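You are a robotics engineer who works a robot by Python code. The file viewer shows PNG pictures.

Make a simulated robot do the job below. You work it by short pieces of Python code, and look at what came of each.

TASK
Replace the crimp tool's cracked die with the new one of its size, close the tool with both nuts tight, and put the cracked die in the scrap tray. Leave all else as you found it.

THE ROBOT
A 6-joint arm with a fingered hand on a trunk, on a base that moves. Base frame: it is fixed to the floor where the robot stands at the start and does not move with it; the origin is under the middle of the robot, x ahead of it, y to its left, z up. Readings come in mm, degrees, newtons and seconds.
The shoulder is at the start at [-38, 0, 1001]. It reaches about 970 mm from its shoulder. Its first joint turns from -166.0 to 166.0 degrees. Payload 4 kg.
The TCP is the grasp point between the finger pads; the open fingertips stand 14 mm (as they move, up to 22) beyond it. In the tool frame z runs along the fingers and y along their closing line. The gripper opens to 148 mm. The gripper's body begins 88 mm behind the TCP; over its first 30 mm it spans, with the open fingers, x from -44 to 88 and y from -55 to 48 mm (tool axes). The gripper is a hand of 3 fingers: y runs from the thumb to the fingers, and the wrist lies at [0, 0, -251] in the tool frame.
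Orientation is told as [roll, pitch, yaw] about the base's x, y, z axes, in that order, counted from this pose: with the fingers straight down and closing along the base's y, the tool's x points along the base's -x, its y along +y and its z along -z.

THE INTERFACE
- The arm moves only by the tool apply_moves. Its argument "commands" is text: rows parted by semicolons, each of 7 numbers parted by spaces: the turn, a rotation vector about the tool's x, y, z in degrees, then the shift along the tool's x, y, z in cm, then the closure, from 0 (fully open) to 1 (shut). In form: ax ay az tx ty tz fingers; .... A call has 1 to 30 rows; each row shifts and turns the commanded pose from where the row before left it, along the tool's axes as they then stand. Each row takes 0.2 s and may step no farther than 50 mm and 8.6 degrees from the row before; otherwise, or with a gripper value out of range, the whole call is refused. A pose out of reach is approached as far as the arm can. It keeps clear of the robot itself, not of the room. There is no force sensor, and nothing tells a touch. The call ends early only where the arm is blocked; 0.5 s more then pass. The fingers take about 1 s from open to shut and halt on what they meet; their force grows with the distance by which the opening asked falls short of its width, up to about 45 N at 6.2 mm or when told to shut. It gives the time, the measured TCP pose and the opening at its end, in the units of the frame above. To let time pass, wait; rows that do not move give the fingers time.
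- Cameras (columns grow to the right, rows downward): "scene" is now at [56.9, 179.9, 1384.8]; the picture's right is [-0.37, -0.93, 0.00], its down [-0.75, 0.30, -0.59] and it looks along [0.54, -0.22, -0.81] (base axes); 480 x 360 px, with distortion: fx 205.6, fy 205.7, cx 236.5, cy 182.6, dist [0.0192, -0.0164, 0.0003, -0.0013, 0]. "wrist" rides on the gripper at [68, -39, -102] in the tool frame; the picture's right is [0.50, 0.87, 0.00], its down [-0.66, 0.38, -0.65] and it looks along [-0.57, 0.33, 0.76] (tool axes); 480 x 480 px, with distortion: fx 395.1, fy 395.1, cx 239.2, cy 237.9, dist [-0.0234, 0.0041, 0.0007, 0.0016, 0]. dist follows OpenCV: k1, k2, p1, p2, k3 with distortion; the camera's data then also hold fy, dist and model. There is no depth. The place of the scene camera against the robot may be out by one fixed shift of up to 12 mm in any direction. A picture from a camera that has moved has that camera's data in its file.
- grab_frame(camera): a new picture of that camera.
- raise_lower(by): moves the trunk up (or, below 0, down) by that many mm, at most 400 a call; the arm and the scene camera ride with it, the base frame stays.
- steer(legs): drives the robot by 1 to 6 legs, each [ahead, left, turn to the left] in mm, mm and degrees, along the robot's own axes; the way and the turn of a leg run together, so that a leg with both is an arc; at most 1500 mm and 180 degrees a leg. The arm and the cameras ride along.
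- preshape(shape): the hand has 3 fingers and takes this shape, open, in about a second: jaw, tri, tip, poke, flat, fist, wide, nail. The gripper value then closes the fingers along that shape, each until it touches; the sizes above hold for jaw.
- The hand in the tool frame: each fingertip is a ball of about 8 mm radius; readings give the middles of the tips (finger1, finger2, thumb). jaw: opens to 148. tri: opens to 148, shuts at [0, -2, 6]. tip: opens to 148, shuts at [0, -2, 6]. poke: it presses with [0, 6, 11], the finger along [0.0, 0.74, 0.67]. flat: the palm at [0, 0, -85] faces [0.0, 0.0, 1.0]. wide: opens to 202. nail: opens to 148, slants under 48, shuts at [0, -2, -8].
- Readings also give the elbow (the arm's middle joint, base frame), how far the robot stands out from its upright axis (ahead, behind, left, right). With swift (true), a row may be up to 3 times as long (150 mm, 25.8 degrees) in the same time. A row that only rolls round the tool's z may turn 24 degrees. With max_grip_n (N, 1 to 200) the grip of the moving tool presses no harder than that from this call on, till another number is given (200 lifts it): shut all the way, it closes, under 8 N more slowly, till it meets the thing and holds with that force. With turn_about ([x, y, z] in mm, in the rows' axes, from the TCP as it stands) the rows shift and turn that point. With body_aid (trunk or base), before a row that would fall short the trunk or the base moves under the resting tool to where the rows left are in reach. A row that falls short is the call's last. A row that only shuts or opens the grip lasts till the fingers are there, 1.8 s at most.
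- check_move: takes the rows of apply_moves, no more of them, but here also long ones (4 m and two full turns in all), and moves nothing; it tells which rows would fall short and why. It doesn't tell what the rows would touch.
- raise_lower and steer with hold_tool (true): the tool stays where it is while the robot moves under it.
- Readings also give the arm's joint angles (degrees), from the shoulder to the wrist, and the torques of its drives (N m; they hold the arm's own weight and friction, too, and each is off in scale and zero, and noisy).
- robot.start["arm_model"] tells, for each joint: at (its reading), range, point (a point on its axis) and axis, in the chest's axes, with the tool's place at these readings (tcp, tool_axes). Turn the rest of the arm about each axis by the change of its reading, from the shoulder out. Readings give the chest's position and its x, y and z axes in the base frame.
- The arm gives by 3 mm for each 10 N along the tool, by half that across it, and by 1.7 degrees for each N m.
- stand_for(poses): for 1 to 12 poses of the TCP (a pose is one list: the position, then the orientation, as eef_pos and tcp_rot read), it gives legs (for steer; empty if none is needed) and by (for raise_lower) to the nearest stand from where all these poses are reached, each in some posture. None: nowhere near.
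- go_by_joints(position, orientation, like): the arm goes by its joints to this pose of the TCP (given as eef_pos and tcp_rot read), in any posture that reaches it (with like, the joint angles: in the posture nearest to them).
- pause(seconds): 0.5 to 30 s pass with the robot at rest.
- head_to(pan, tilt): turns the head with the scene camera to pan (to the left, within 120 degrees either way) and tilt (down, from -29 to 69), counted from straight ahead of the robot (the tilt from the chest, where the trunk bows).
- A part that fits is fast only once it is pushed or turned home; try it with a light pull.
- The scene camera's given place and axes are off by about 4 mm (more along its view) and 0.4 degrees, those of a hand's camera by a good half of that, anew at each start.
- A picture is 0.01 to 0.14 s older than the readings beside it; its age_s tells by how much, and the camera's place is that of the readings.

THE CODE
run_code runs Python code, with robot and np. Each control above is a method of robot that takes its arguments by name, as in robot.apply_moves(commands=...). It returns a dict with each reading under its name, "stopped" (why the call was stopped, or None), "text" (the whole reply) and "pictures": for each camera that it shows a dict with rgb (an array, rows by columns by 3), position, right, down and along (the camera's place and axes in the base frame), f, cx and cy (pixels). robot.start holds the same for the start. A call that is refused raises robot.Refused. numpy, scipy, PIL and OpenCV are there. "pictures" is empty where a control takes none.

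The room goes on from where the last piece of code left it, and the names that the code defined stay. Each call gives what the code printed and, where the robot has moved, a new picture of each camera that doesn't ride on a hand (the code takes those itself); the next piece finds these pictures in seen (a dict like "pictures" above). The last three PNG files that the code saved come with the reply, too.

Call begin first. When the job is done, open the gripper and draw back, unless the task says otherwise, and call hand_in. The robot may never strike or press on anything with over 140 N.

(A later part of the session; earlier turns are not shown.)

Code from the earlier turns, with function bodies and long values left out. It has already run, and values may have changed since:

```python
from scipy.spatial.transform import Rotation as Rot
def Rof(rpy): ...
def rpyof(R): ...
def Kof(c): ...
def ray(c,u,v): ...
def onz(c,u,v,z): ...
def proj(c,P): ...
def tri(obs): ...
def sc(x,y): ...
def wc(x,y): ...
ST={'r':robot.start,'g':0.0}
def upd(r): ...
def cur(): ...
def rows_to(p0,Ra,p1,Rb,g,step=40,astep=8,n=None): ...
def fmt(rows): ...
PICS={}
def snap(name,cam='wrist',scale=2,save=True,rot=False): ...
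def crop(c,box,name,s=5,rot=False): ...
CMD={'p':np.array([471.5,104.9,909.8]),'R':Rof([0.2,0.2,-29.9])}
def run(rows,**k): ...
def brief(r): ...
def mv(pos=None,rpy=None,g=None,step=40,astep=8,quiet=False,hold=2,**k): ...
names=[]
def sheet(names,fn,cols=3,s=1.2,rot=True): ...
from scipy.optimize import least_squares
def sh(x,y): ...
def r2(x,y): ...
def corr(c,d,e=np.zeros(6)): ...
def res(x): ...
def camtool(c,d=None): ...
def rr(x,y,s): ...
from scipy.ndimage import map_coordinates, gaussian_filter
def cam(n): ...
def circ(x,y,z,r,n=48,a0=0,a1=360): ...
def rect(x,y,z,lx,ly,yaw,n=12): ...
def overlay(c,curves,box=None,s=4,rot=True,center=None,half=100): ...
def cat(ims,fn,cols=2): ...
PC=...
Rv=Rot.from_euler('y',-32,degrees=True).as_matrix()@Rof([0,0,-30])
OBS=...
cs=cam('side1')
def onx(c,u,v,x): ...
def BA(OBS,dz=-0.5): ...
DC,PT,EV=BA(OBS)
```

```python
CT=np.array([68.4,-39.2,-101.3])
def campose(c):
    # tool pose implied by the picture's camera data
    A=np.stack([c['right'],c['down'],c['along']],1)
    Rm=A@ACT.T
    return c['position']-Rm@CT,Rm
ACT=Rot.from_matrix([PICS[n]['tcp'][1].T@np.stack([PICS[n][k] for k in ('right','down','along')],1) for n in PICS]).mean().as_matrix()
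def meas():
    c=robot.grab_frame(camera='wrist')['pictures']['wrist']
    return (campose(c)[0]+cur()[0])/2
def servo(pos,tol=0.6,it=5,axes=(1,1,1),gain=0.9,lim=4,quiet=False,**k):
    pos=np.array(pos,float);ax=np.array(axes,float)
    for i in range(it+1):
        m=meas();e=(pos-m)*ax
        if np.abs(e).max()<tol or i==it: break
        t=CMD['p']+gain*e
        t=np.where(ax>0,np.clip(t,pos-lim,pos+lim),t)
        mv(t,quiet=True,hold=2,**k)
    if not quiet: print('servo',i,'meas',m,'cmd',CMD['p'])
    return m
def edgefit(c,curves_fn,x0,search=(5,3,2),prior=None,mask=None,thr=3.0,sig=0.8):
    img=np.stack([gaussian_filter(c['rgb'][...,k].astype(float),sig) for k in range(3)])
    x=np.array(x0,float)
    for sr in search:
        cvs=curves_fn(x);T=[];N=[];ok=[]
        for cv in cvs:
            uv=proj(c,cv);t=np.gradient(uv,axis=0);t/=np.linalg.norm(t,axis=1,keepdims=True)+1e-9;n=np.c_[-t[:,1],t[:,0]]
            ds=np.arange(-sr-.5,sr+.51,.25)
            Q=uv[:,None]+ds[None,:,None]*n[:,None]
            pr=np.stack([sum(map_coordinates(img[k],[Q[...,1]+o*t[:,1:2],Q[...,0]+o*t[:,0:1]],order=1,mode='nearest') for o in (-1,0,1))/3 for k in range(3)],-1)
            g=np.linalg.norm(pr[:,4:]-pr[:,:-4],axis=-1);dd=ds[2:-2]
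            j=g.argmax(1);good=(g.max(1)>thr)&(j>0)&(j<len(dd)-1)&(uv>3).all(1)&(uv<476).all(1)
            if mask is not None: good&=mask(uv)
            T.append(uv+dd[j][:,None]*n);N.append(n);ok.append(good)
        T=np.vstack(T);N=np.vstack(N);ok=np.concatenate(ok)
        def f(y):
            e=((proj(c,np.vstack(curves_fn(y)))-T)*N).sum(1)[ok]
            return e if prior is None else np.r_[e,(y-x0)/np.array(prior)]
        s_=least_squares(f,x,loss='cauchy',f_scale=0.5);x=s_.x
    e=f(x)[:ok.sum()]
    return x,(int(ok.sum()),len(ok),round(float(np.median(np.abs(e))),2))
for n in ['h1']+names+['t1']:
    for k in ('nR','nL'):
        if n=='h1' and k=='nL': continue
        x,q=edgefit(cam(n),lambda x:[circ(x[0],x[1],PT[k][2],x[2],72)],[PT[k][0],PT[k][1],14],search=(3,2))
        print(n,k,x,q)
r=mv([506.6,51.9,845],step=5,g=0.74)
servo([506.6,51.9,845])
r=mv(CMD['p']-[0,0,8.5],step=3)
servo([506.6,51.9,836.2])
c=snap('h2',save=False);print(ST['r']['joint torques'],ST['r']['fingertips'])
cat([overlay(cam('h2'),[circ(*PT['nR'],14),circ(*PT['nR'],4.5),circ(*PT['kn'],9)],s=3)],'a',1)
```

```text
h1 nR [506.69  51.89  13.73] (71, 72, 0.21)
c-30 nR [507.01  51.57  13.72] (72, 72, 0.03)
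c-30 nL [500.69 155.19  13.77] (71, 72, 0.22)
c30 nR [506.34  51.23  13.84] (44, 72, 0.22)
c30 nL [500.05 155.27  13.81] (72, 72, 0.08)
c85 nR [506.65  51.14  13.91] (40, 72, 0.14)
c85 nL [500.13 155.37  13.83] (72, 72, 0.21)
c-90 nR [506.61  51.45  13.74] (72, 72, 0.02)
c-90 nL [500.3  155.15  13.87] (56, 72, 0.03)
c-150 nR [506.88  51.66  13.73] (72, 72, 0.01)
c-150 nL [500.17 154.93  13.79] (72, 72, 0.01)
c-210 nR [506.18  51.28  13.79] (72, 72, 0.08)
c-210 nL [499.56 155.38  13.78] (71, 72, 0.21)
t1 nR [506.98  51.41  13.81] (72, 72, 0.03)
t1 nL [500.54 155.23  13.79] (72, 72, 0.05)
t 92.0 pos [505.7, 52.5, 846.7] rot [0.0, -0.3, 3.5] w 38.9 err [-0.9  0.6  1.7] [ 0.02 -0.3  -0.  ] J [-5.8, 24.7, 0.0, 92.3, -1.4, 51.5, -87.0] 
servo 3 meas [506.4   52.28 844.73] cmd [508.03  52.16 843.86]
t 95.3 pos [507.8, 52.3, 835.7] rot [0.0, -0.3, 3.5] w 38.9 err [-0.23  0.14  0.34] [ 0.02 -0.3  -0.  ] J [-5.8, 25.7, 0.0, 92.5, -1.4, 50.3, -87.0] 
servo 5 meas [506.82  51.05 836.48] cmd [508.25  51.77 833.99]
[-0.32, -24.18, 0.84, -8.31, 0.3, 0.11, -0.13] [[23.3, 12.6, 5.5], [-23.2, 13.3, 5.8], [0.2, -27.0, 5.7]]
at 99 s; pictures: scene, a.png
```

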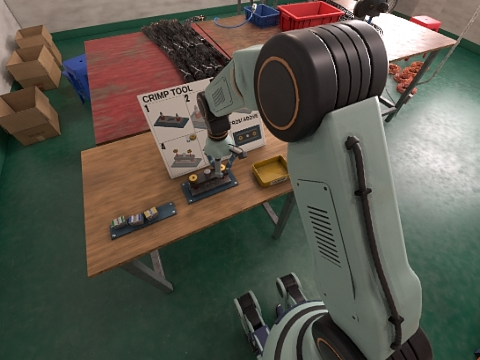

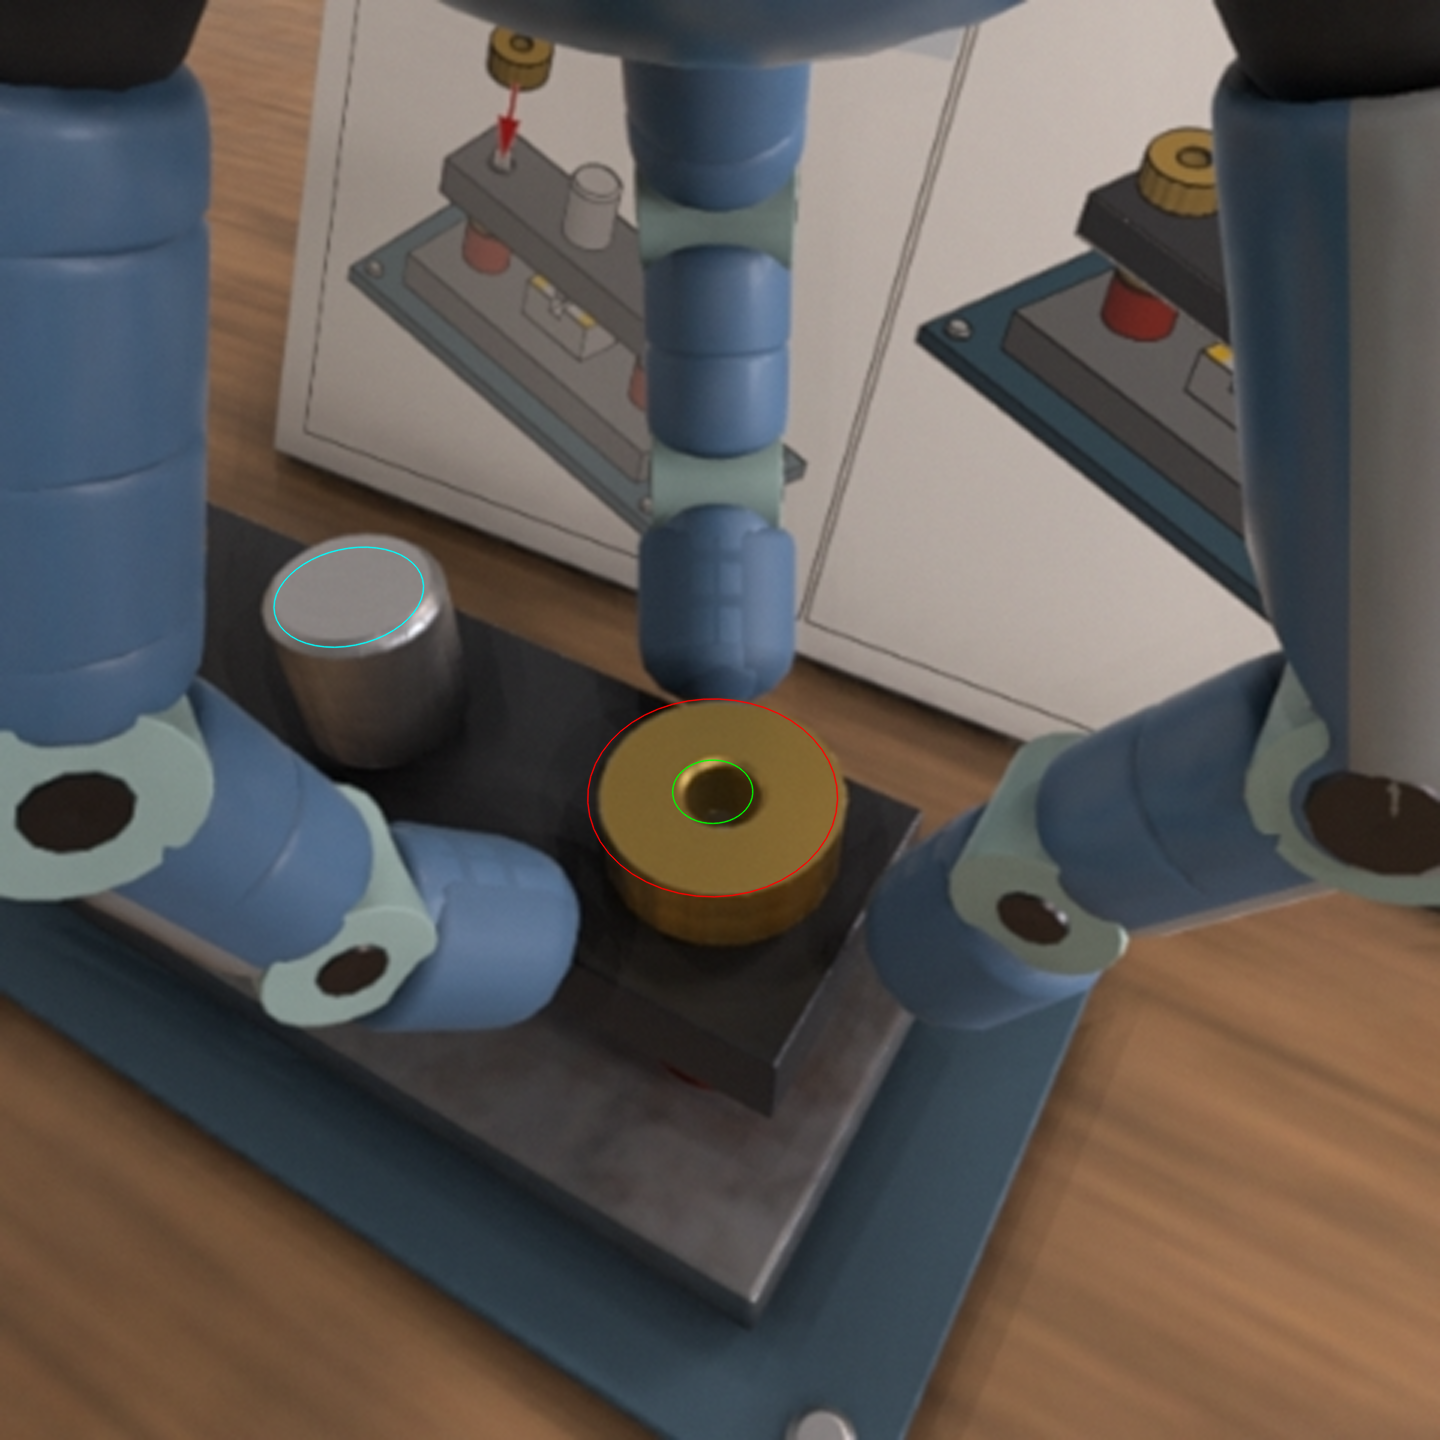

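```python
NR=np.array([506.6,51.5]);NL=np.array([500.2,155.2]);RN=13.78
def ctool(c):
    c3=dict(c);A=Rot.from_rotvec(DC[3:],degrees=True).as_matrix()@ACT
    c3['position']=CT+DC[:3];c3['right'],c3['down'],c3['along']=A.T
    return c3
def nut_tool(c,x0=(0,0,3.5),search=(6,3,2)):
    x,q=edgefit(ctool(c),lambda x:[circ(x[0],x[1],x[2],RN,72)],x0,search=search)
    return x,q
def show_nut(c,x,s=3,half=110):
    return overlay(ctool(c),[circ(*x,RN),circ(*x,4.5)],s=s,center=x,half=half)
def yaw_now(): return rpyof(CMD['R'])[2]
def roll(d,step=11,g=None,hold=1,dz=0,**k):
    # d>0: counter-clockwise from above
    g=ST['g'] if g is None else g
    n=max(1,int(np.ceil(abs(d)/step)))
    return run([[0,0,-d/n,0,0,-dz/n/10,g]]*n+[[0,0,0,0,0,0,g]]*hold,**k)
def grip(g,n=1,**k): return run([[0,0,0,0,0,0,g]]*n,**k)
def st(r): print('yaw %.1f cmd %.1f'%(r['tcp_rot'][2],yaw_now()),r['eef_pos'],'w',r['width'],'T',r['joint torques'],'tips',np.array(r['fingertips']).ravel())
print(nut_tool(PICS['h2']))
r=roll(-33);st(r)
c=snap('h3',save=False);x,q=nut_tool(c);print(x,q);ims=[show_nut(c,x)]
r=grip(1.0,2,max_grip_n=35);st(r)
c=snap('h4',save=False);x,q=nut_tool(c);print(x,q);ims+=[show_nut(c,x)]
for i in range(3):
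    r=roll(4,hold=2);st(r)
c=snap('h5',save=False);x,q=nut_tool(c);print(x,q);ims+=[show_nut(c,x)]
cat(ims,'a',2)
```

```text
(array([-0.19,  0.02,  3.92]), (71, 72, 0.04))
yaw -29.5 cmd -29.5 [505.5, 51.5, 836.2] w 38.5 T [-0.44, -23.99, 0.62, -8.22, 0.33, 0.02, -0.15] tips [ 24.8  13.6   6.1 -23.2  13.3   5.8   0.2 -27.    5.7]
[-1.5   0.14  3.64] (72, 72, 0.02)
yaw -29.4 cmd -29.5 [506.2, 53.1, 835.9] w 24.6 T [0.54, -24.0, 0.7, -8.38, -0.01, -0.02, -0.08] tips [ 15.2   7.9   4.8 -17.1   9.6   6.2   0.1 -20.2   4.7]
[-1.97 -0.52  3.77] (65, 72, 0.03)
yaw -25.5 cmd -25.5 [505.8, 52.5, 834.3] w 26.0 T [0.7, -25.58, 0.57, -9.95, -0.1, -0.69, -0.11] tips [ 14.2   8.    4.3 -17.    8.6   5.9  -0.4 -19.2   3.7]
yaw -21.4 cmd -21.5 [505.5, 52.4, 834.3] w 25.6 T [1.28, -26.9, 0.79, -11.48, -0.46, -1.05, -0.23] tips [ 12.2  10.    5.4 -17.9   9.5   4.5  -0.4 -19.2   3.7]
yaw -18.0 cmd -17.5 [504.9, 52.9, 833.6] w 25.8 T [-0.21, -27.57, 0.79, -12.31, -0.18, -1.28, -0.3] tips [ 11.9  10.    4.7 -17.6   8.6   4.9  -0.4 -19.2   3.7]
[-2.58 -0.47  3.04] (57, 72, 0.19)
at 103 s; pictures: scene, a.png
```

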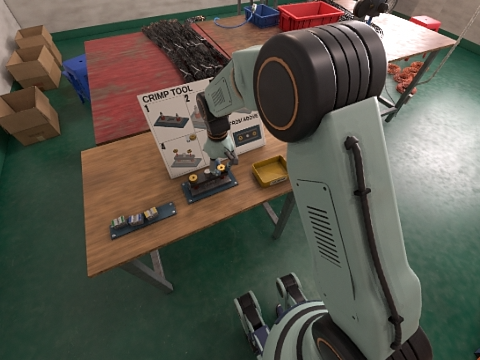

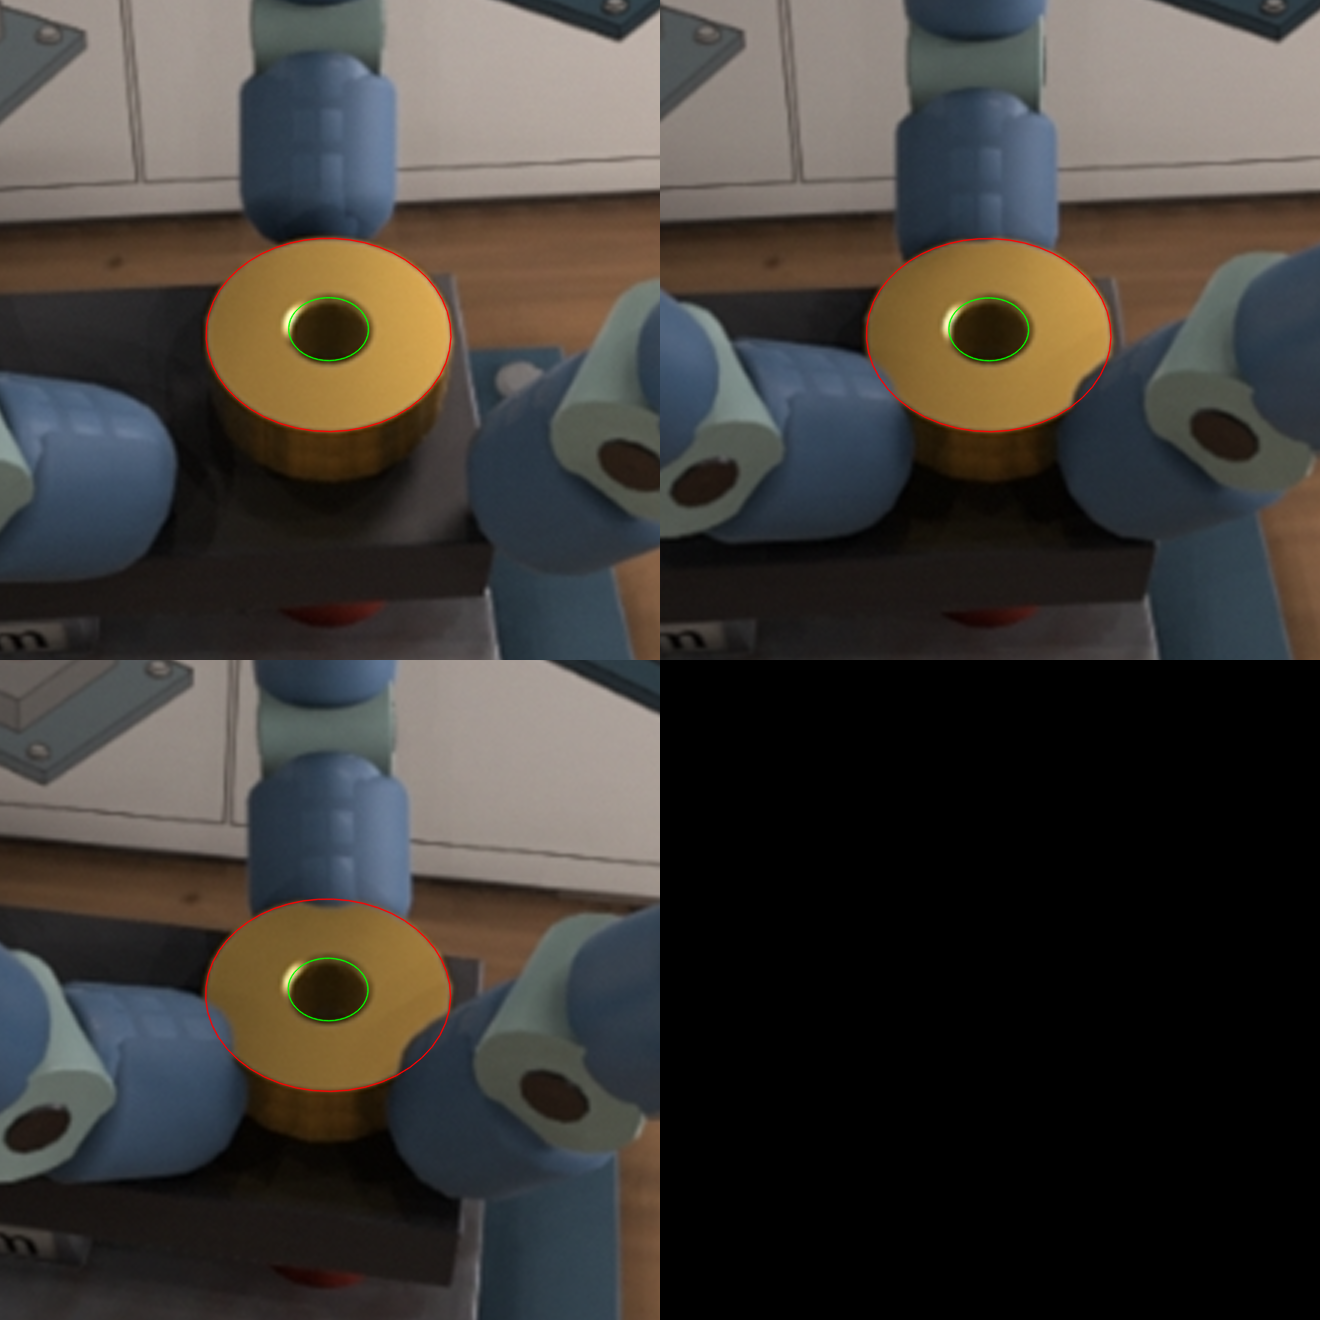

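```python
ims=[]
for i in range(8):
    r=roll(5,hold=1);st(r)
    if i%2==1:
        c=snap('h5_%d'%i,save=False);x,q=nut_tool(c,(-2,0,3));print(x,q);ims+=[show_nut(c,x)]
cat(ims,'a',2)
```

```text
yaw -12.5 cmd -12.5 [507.1, 52.7, 834.3] w 25.5 T [-1.55, -24.24, 0.76, -9.52, 0.48, -0.22, -0.11] tips [ 15.7   5.    4.9 -11.   14.4   4.   -0.4 -19.2   3.7]
yaw -7.4 cmd -7.5 [505.2, 53.4, 834.6] w 25.7 T [0.85, -24.98, 0.49, -10.15, -0.1, -0.73, -0.02] tips [ 15.    6.9   4.7 -13.7  12.1   5.4  -0.1 -19.8   4.4]
[-1.44 -0.82  3.23] (56, 72, 0.23)
yaw -2.4 cmd -2.5 [505.5, 53.0, 835.3] w 25.6 T [1.2, -25.06, 0.76, -11.37, -0.2, -1.22, -0.18] tips [ 13.2   8.1   4.7 -14.6  11.5   5.5  -0.1 -19.8   4.4]
yaw 2.8 cmd 2.5 [504.4, 52.4, 834.6] w 25.7 T [1.23, -25.97, 0.43, -11.66, -0.26, -1.52, -0.18] tips [ 11.7   9.2   4.7 -18.    8.5   4.9  -0.1 -19.8   4.4]
[-2.92 -1.05  3.24] (55, 72, 0.15)
yaw 7.2 cmd 7.5 [504.3, 52.2, 834.6] w 25.8 T [0.29, -25.57, 0.62, -13.1, 0.09, -1.71, -0.13] tips [ 11.7   9.2   4.7 -18.    8.5   4.9  -0.1 -19.8   4.4]
yaw 12.2 cmd 12.5 [504.2, 52.0, 834.7] w 25.8 T [-0.5, -25.27, 0.56, -12.22, 0.29, -1.4, -0.11] tips [ 11.7   9.2   4.7 -18.    8.5   4.9  -0.1 -19.8   4.4]
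[-2.88 -1.13  3.29] (56, 72, 0.23)
yaw 17.5 cmd 17.5 [504.2, 51.9, 834.6] w 26.1 T [-1.57, -25.35, 0.55, -12.61, 0.6, -1.51, -0.22] tips [ 12.8   8.1   4.7 -18.    8.5   4.9  -0.1 -19.8   4.4]
yaw 22.8 cmd 22.5 [503.8, 52.0, 834.4] w 26.1 T [-0.75, -24.65, 0.61, -11.53, 0.43, -1.23, -0.15] tips [ 12.8   8.1   4.7 -16.    9.5   5.2  -0.1 -19.8   4.4]
[-2.73 -1.1   3.26] (56, 72, 0.08)
at 108 s; pictures: scene, a.png
```

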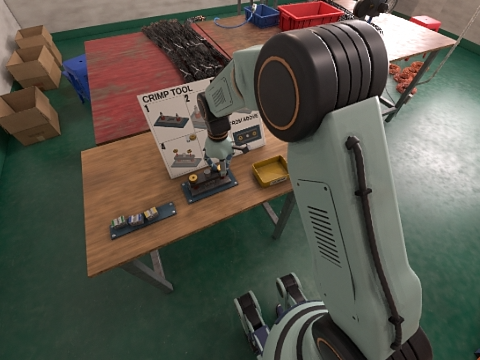

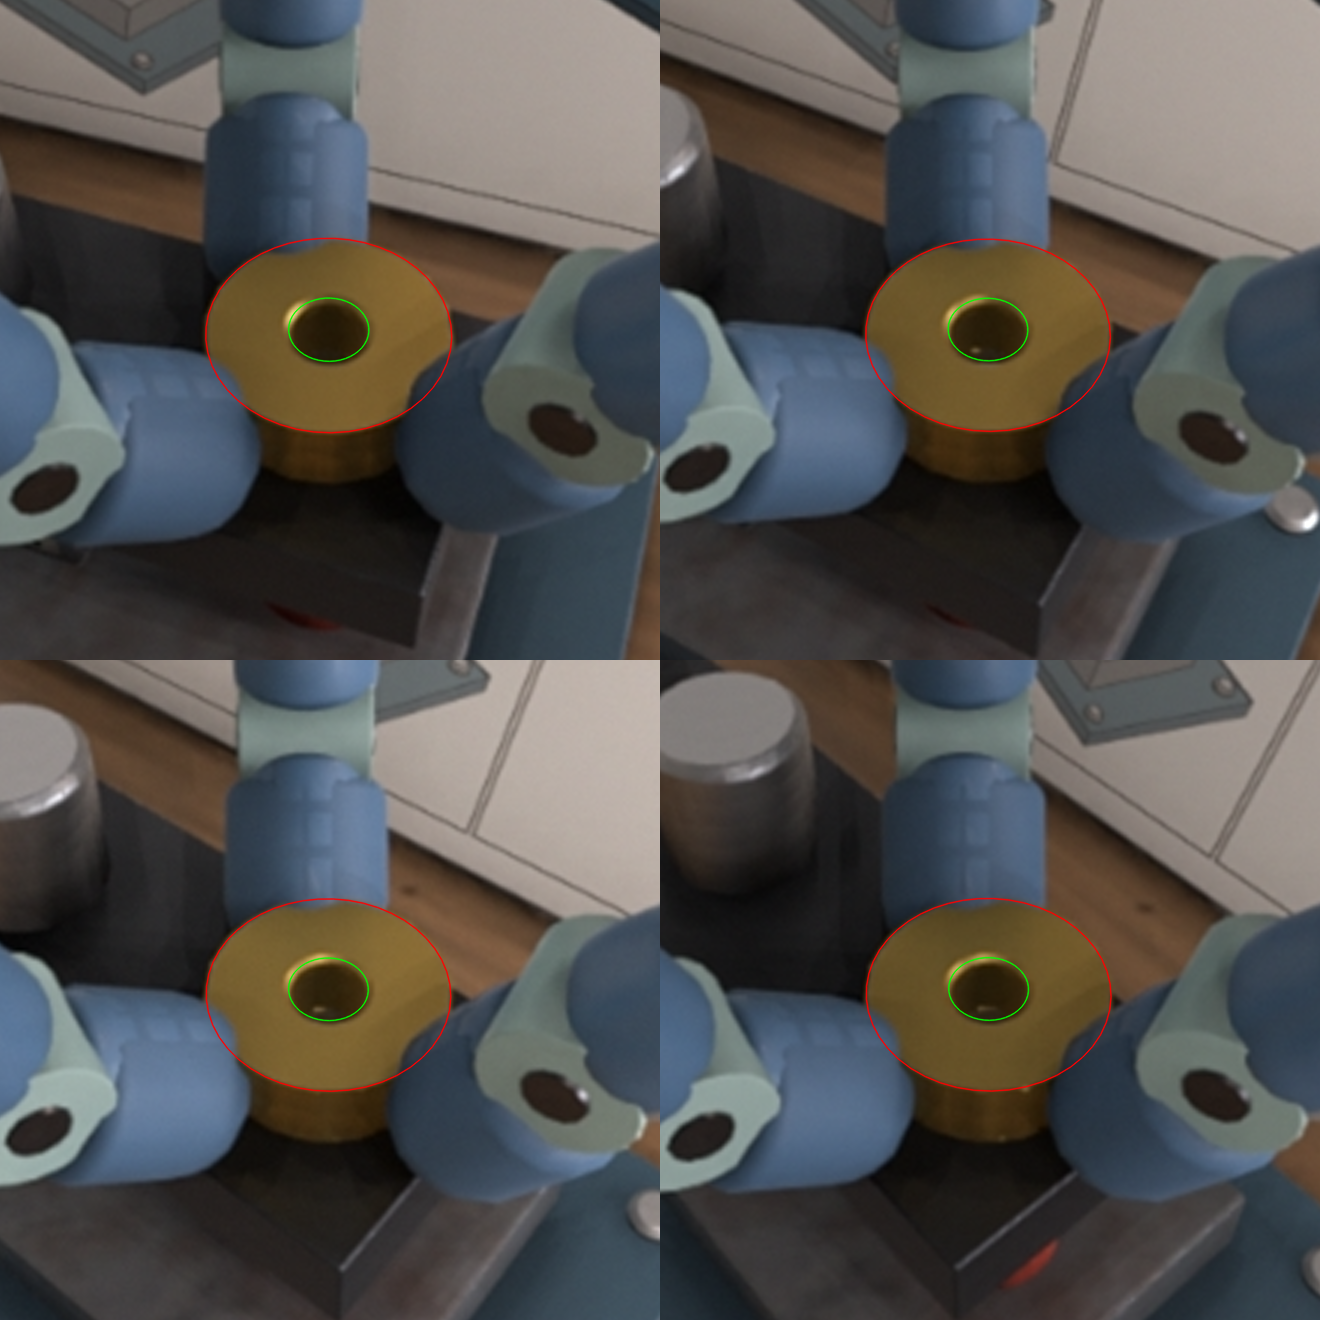

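```python
r=roll(12,step=6);st(r)
r=grip(0.74,2);st(r)
def nut_world(c,xy,z0):
    # nut top from the tool-frame fit and the mean of the two pose readings
    p_=(campose(c)[0]+c['tcp'][0])/2;R_=campose(c)[1]
    x0=R_.T@(np.r_[xy,z0]-p_)
    x,q=nut_tool(c,x0,search=(7,3,2))
    return x,p_+R_@x,q
c=snap('n',save=False);print(nut_world(c,NR,832.7))
def stroke(xy,ztop,y0,y1,force=10,step=11,verbose=True):
    roll(y0-yaw_now(),step=22,hold=0)
    mv(np.r_[xy+OFF[:2],ztop+3.3+OFF[2]],quiet=True)
    c=snap('n',save=False);x,P,q=nut_world(c,xy,ztop)
    R_=campose(c)[1];e=R_@(x-[0,0,3.3])
    OFF[:2]+=0.5*np.clip(e[:2],-2,2)
    mv(np.r_[xy+OFF[:2],ztop+3.3+OFF[2]],quiet=True,hold=1)
    r0=grip(1.0,2,max_grip_n=force)
    r=roll(y1-y0,step=step)
    if verbose: print('nut tool',x,'world',P,q,'| w',r0['width'],r['width'],'T',r['joint torques'][1],r['joint torques'][3],r['joint torques'][-1],'z',r['eef_pos'][2])
    c=snap('n2',save=False)
    grip(0.74,2)
    return P
OFF=np.array([1.2,0,-1.5])
for i in range(4): P=stroke(NR,832.9,-29.5,36.5)
cat([overlay(cam('n'),[circ(*NR,832.7,RN)],s=3,center=np.r_[NR,830],half=130),overlay(cam('n2'),[circ(*NR,832.7,RN)],s=3,center=np.r_[NR,830],half=130)],'a')
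```

```text
yaw 34.6 cmd 34.5 [503.4, 50.0, 835.3] w 26.1 T [-1.96, -25.32, 0.49, -12.31, 0.84, -1.56, -0.11] tips [ 12.8   8.1   4.7 -16.    9.5   5.2  -0.1 -19.8   4.4]
yaw 34.7 cmd 34.5 [506.6, 52.3, 834.9] w 38.4 T [-0.54, -24.55, 0.42, -7.78, 0.31, 0.07, -0.07] tips [ 23.8  14.5   5.9 -22.3  13.3   4.5   0.3 -27.1   6.2]
(array([ 0.54, -0.79,  3.02]), array([506.44,  51.24, 832.7 ]), (72, 72, 0.24))
nut tool [-1.2   0.84  4.37] world [507.15  51.55 831.9 ] (72, 72, 0.01) | w 22.5 22.5 T -24.72 -8.11 -0.08 z 836.8
nut tool [-3.51  2.38  2.1 ] world [507.26  51.15 832.81] (72, 72, 0.01) | w 27.5 24.4 T -26.31 -11.99 -0.27 z 837.0
nut tool [ 0.42 -2.06  3.79] world [507.12  51.42 832.86] (72, 72, 0.02) | w 22.3 22.3 T -26.07 -10.49 -0.14 z 835.8
nut tool [ 0.08 -0.74  3.78] world [506.85  51.09 833.17] (72, 72, 0.01) | w 23.1 22.9 T -24.95 -7.9 -0.07 z 835.1
at 138 s; pictures: scene, a.png
```

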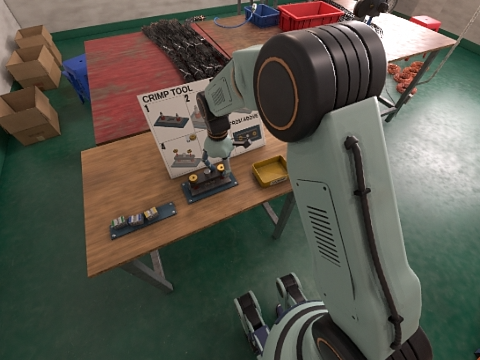

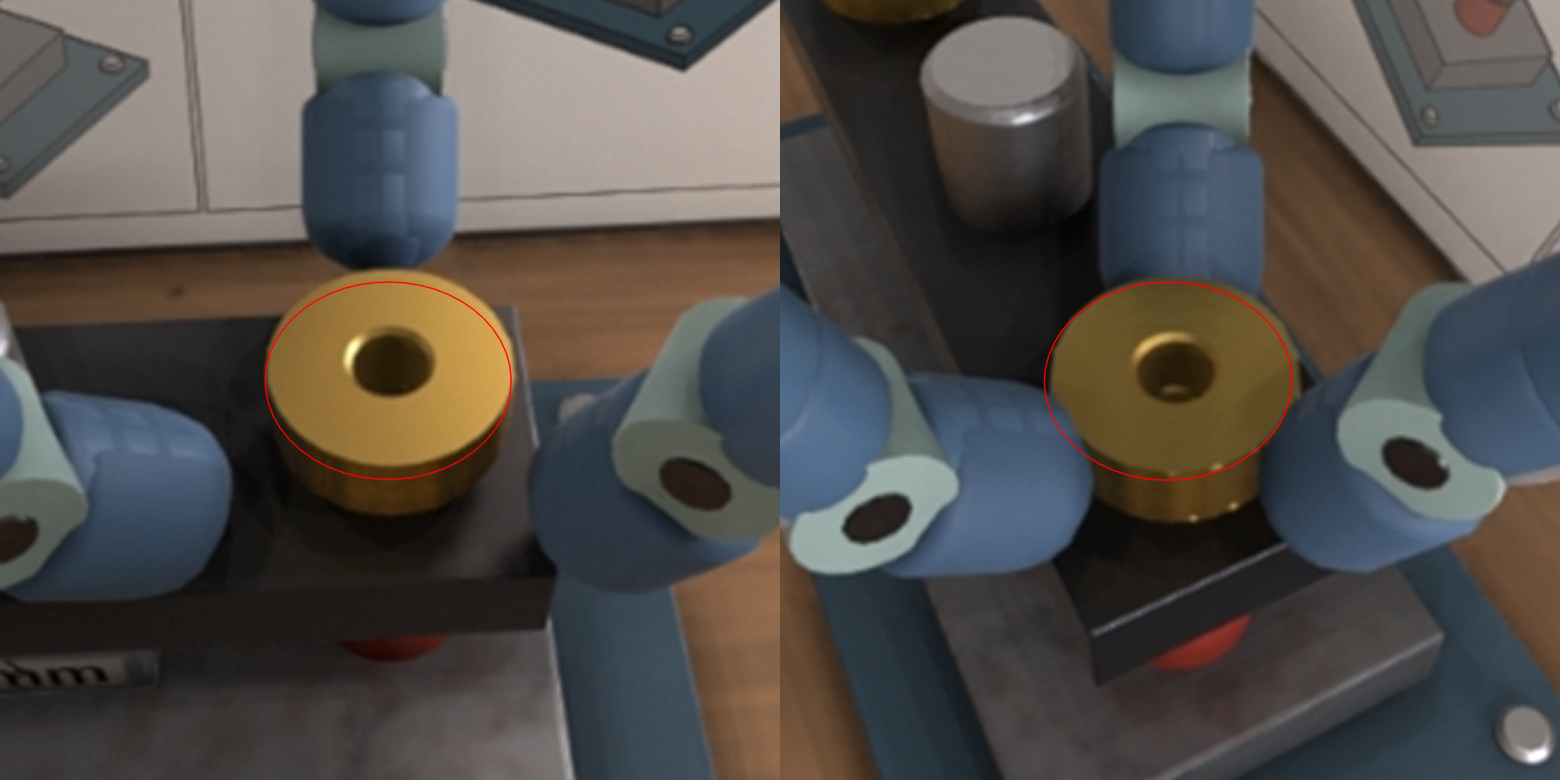

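```python
TH=3.53;TC=np.array([503.4,103.35])
def T2W(P):
    a=np.radians(TH);Rm=np.array([[np.cos(a),-np.sin(a),0],[np.sin(a),np.cos(a),0],[0,0,1]])
    return np.array(P,float)@Rm.T+np.r_[TC,0]
def seg(a,b,n=20): return np.linspace(np.array(a,float),np.array(b,float),n)
def model_R(x):
    t=x[:3];hx=19.5;hy=69.2
    return [c_-t for c_ in [circ(*NR,x[3],RN,72),T2W(seg([-hx,-hy+1,818],[-hx,-42,818])),T2W(seg([-hx+1,-hy,818],[-8,-hy,818],8)),T2W(seg([6,-hy,818],[hx-1,-hy,818],10)),T2W(seg([hx,-36,818],[hx,-10,818])),T2W(seg([-hx,-hy+1,804.2],[-hx,-20,804.2]))]]
r=roll(-29.5-yaw_now(),step=22,hold=3);c=snap('n3',save=False)
ims=[]
for n in ('h3','n','n3'):
    x,q=edgefit(cam(n),model_R,[0,0,0,833],search=(5,3,2),prior=[2,2,2,50],thr=1.5);print(n,x,q)
    ims.append(overlay(cam(n),model_R(x),s=4,center=np.r_[NR,825]-x[:3],half=95))
cat(ims,'a')
```

```text
h3 [ -1.31  -0.04  -0.64 832.72] (123, 150, 0.25)
n [ -0.51   0.23  -1.68 832.77] (132, 150, 0.26)
n3 [ -1.74  -0.07  -0.41 832.98] (134, 150, 0.24)
at 140 s; pictures: scene, a.png
```

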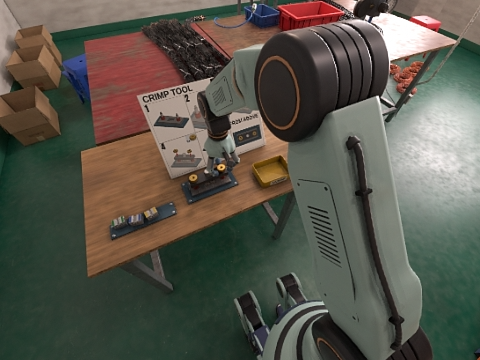

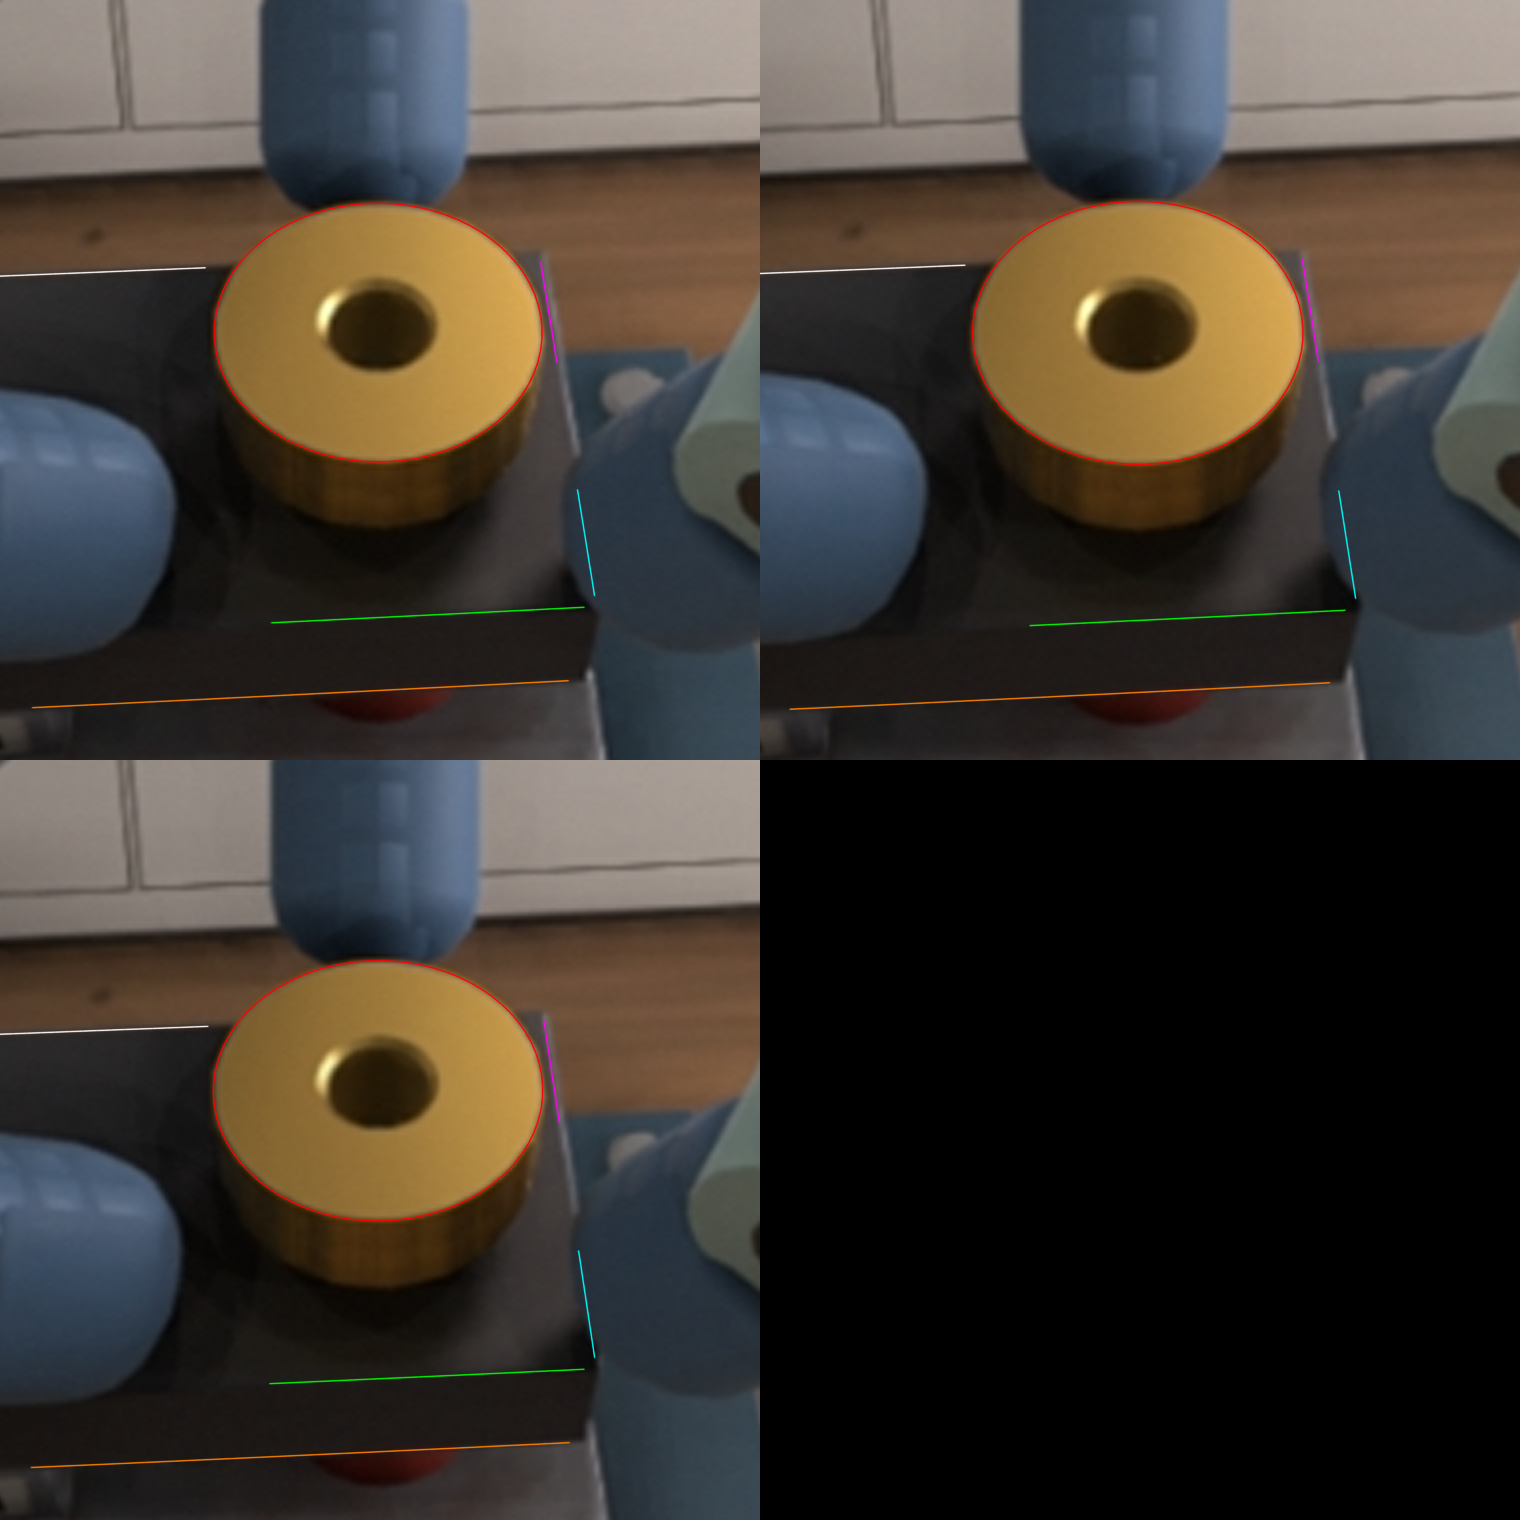

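```python
def nutz(c,model,z0):
    x,q=edgefit(corr(c,DC),model,[0,0,0,z0],search=(7,4,2,2),prior=[2,2,2,50],thr=1.5);return x,q
LOG=[]
def stroke(xy,ztop,y0,y1,force=10,step=11,model=None,dz=0):
    if abs(y0-yaw_now())>.1: roll(y0-yaw_now(),step=17,hold=1)
    mv(np.r_[xy+OFF[:2],ztop+3.3+OFF[2]],quiet=True,hold=3)
    c=snap('n',save=False);x,P,q=nut_world(c,xy,ztop)
    xm,qm=nutz(c,model,ztop)
    R_=campose(c)[1];e=R_@(x-[0,0,3.3])
    OFF[:2]+=0.5*np.clip(e[:2],-2,2)
    if np.abs(e[:2]).max()>0.7: mv(np.r_[xy+OFF[:2],ztop+3.3+OFF[2]],quiet=True,hold=1)
    r0=grip(1.0,2,max_grip_n=force)
    r=roll(y1-y0,step=step,dz=dz)
    print('nutz %.2f'%xm[3],qm,'tool',x,'| w',r0['width'],r['width'],'T',r['joint torques'][1],r['joint torques'][3],r['joint torques'][-1],'z',r['eef_pos'][2],'tips',np.array(r['fingertips']).ravel())
    LOG.append(c);snap('n2',save=False)
    grip(0.74,2)
    return xm[3]
z=833.0
for i in range(4): z=stroke(NR,z,-29.5,36.5,force=20,model=model_R)
cat([overlay(corr(c,DC),[],s=4,center=np.r_[NR,825],half=80) for c in LOG[-4:]],'a')
```

```text
nutz 832.98 (132, 150, 0.22) tool [-0.16  0.41  3.7 ] | w 24.7 25.2 T -25.16 -8.86 -0.07 z 835.4 tips [ 16.    9.4   5.3 -16.3   9.4   5.4  -1.  -19.5   5. ]
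nutz 833.25 (137, 150, 0.27) tool [1.05 0.2  2.71] | w 24.4 24.1 T -26.89 -9.61 -0.14 z 835.6 tips [ 15.7   9.4   6.7 -15.3   8.8   5.    0.  -18.4   5. ]
nutz 833.40 (131, 150, 0.24) tool [ 0.88 -0.65  3.07] | w 24.0 24.8 T -25.21 -8.41 -0.1 z 835.0 tips [ 15.6   8.7   4.9 -15.5   9.1   5.2   0.  -18.6   4.8]
nutz 833.74 (131, 150, 0.25) tool [ 0.14 -0.19  2.9 ] | w 24.0 24.0 T -26.32 -10.13 -0.05 z 836.2 tips [ 16.4   8.7   5.4 -16.    9.1   5.2   0.  -19.5   5.3]
at 165 s; pictures: scene, a.png
```

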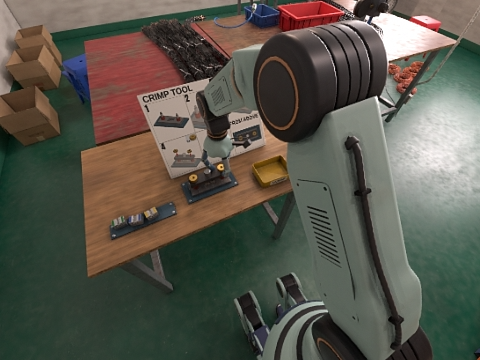

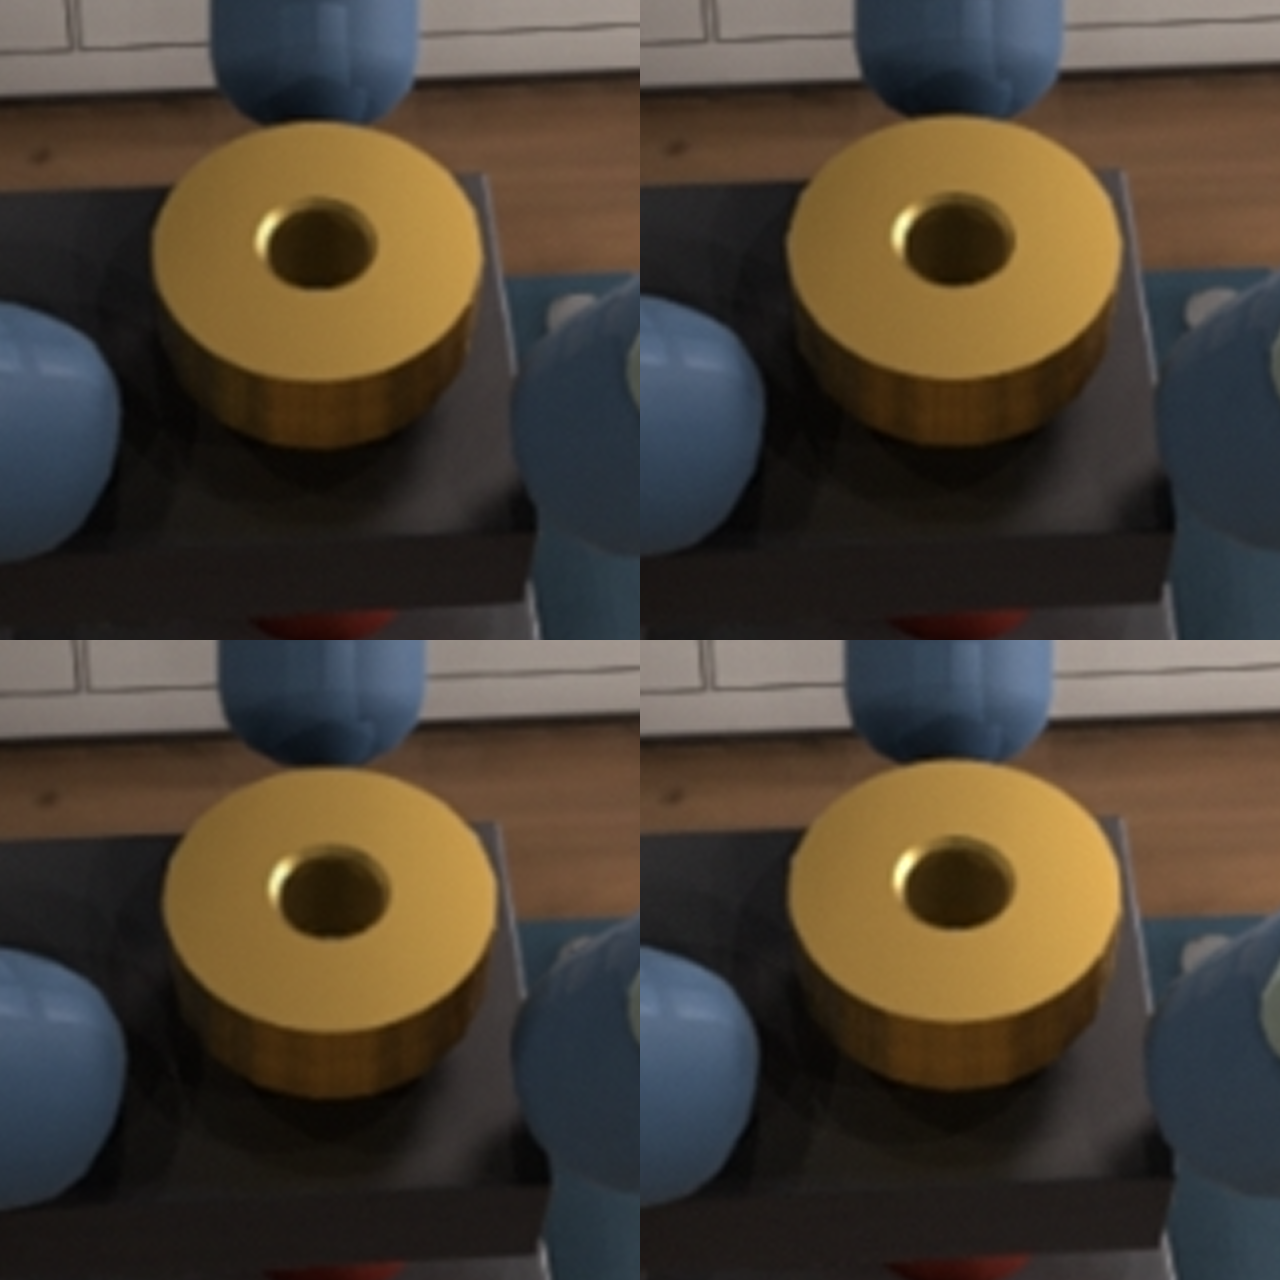

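```python
z=834.0;OFF[2]=-1.5
ZS=[]
for i in range(8):
    z=stroke(NR,z,-29.5,36.5,force=15,model=model_R,dz=0.25);ZS.append(z)
    if len(ZS)>2 and ZS[-1]-ZS[-3]<0.2: break
    z+=0.25
cat([overlay(corr(c,DC),[],s=4,center=np.r_[NR,825],half=80) for c in LOG[-4:]],'a')
```

```text
nutz 833.83 (133, 150, 0.22) tool [-0.24 -0.77  2.66] | w 23.0 22.5 T -26.43 -9.27 -0.04 z 836.3 tips [ 16.3   9.1   4.4 -15.9   9.2   5.7   0.  -18.8   5.4]
nutz 834.06 (132, 150, 0.24) tool [-0.46  0.34  3.39] | w 25.1 25.1 T -23.72 -7.55 -0.11 z 836.6 tips [ 15.6  10.7   5.1 -16.3  10.3   6.6  -0.4 -17.9   5.5]
nutz 834.37 (132, 150, 0.25) tool [-0.94 -0.68  3.52] | w 22.8 22.4 T -24.83 -8.32 -0.18 z 836.6 tips [ 16.1   9.9   5.3 -16.6   8.6   6.4  -0.3 -19.3   6.3]
nutz 834.57 (137, 150, 0.24) tool [-0.24  1.39  2.47] | w 22.2 21.6 T -24.76 -10.0 -0.11 z 835.9 tips [ 15.8   9.9   6.1 -17.7  10.4   4.9   0.6 -18.9   6.4]
nutz 834.80 (135, 150, 0.25) tool [0.   0.25 2.08] | w 22.8 22.5 T -25.63 -8.36 -0.08 z 834.4 tips [ 16.5   9.5   5.6 -16.5   9.4   5.7   0.3 -19.    6.4]
nutz 835.11 (135, 150, 0.25) tool [ 0.07 -0.71  2.05] | w 21.6 21.6 T -23.97 -9.06 -0.15 z 836.0 tips [ 15.8   9.1   5.8 -16.    9.    6.5  -0.7 -19.3   5.5]
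nutz 835.24 (137, 150, 0.25) tool [ 0.45 -0.03  2.75] | w 22.5 22.1 T -22.66 -6.68 -0.05 z 836.9 tips [ 17.6  10.4   6.6 -15.7  10.1   5.    0.3 -18.    5.4]
nutz 835.56 (142, 150, 0.25) tool [0.39 0.68 1.18] | w 24.8 24.4 T -25.29 -10.69 -0.15 z 837.4 tips [ 16.    9.7   5.5 -15.7   9.9   4.9  -0.3 -18.6   5.3]
at 220 s; pictures: scene, a.png
```

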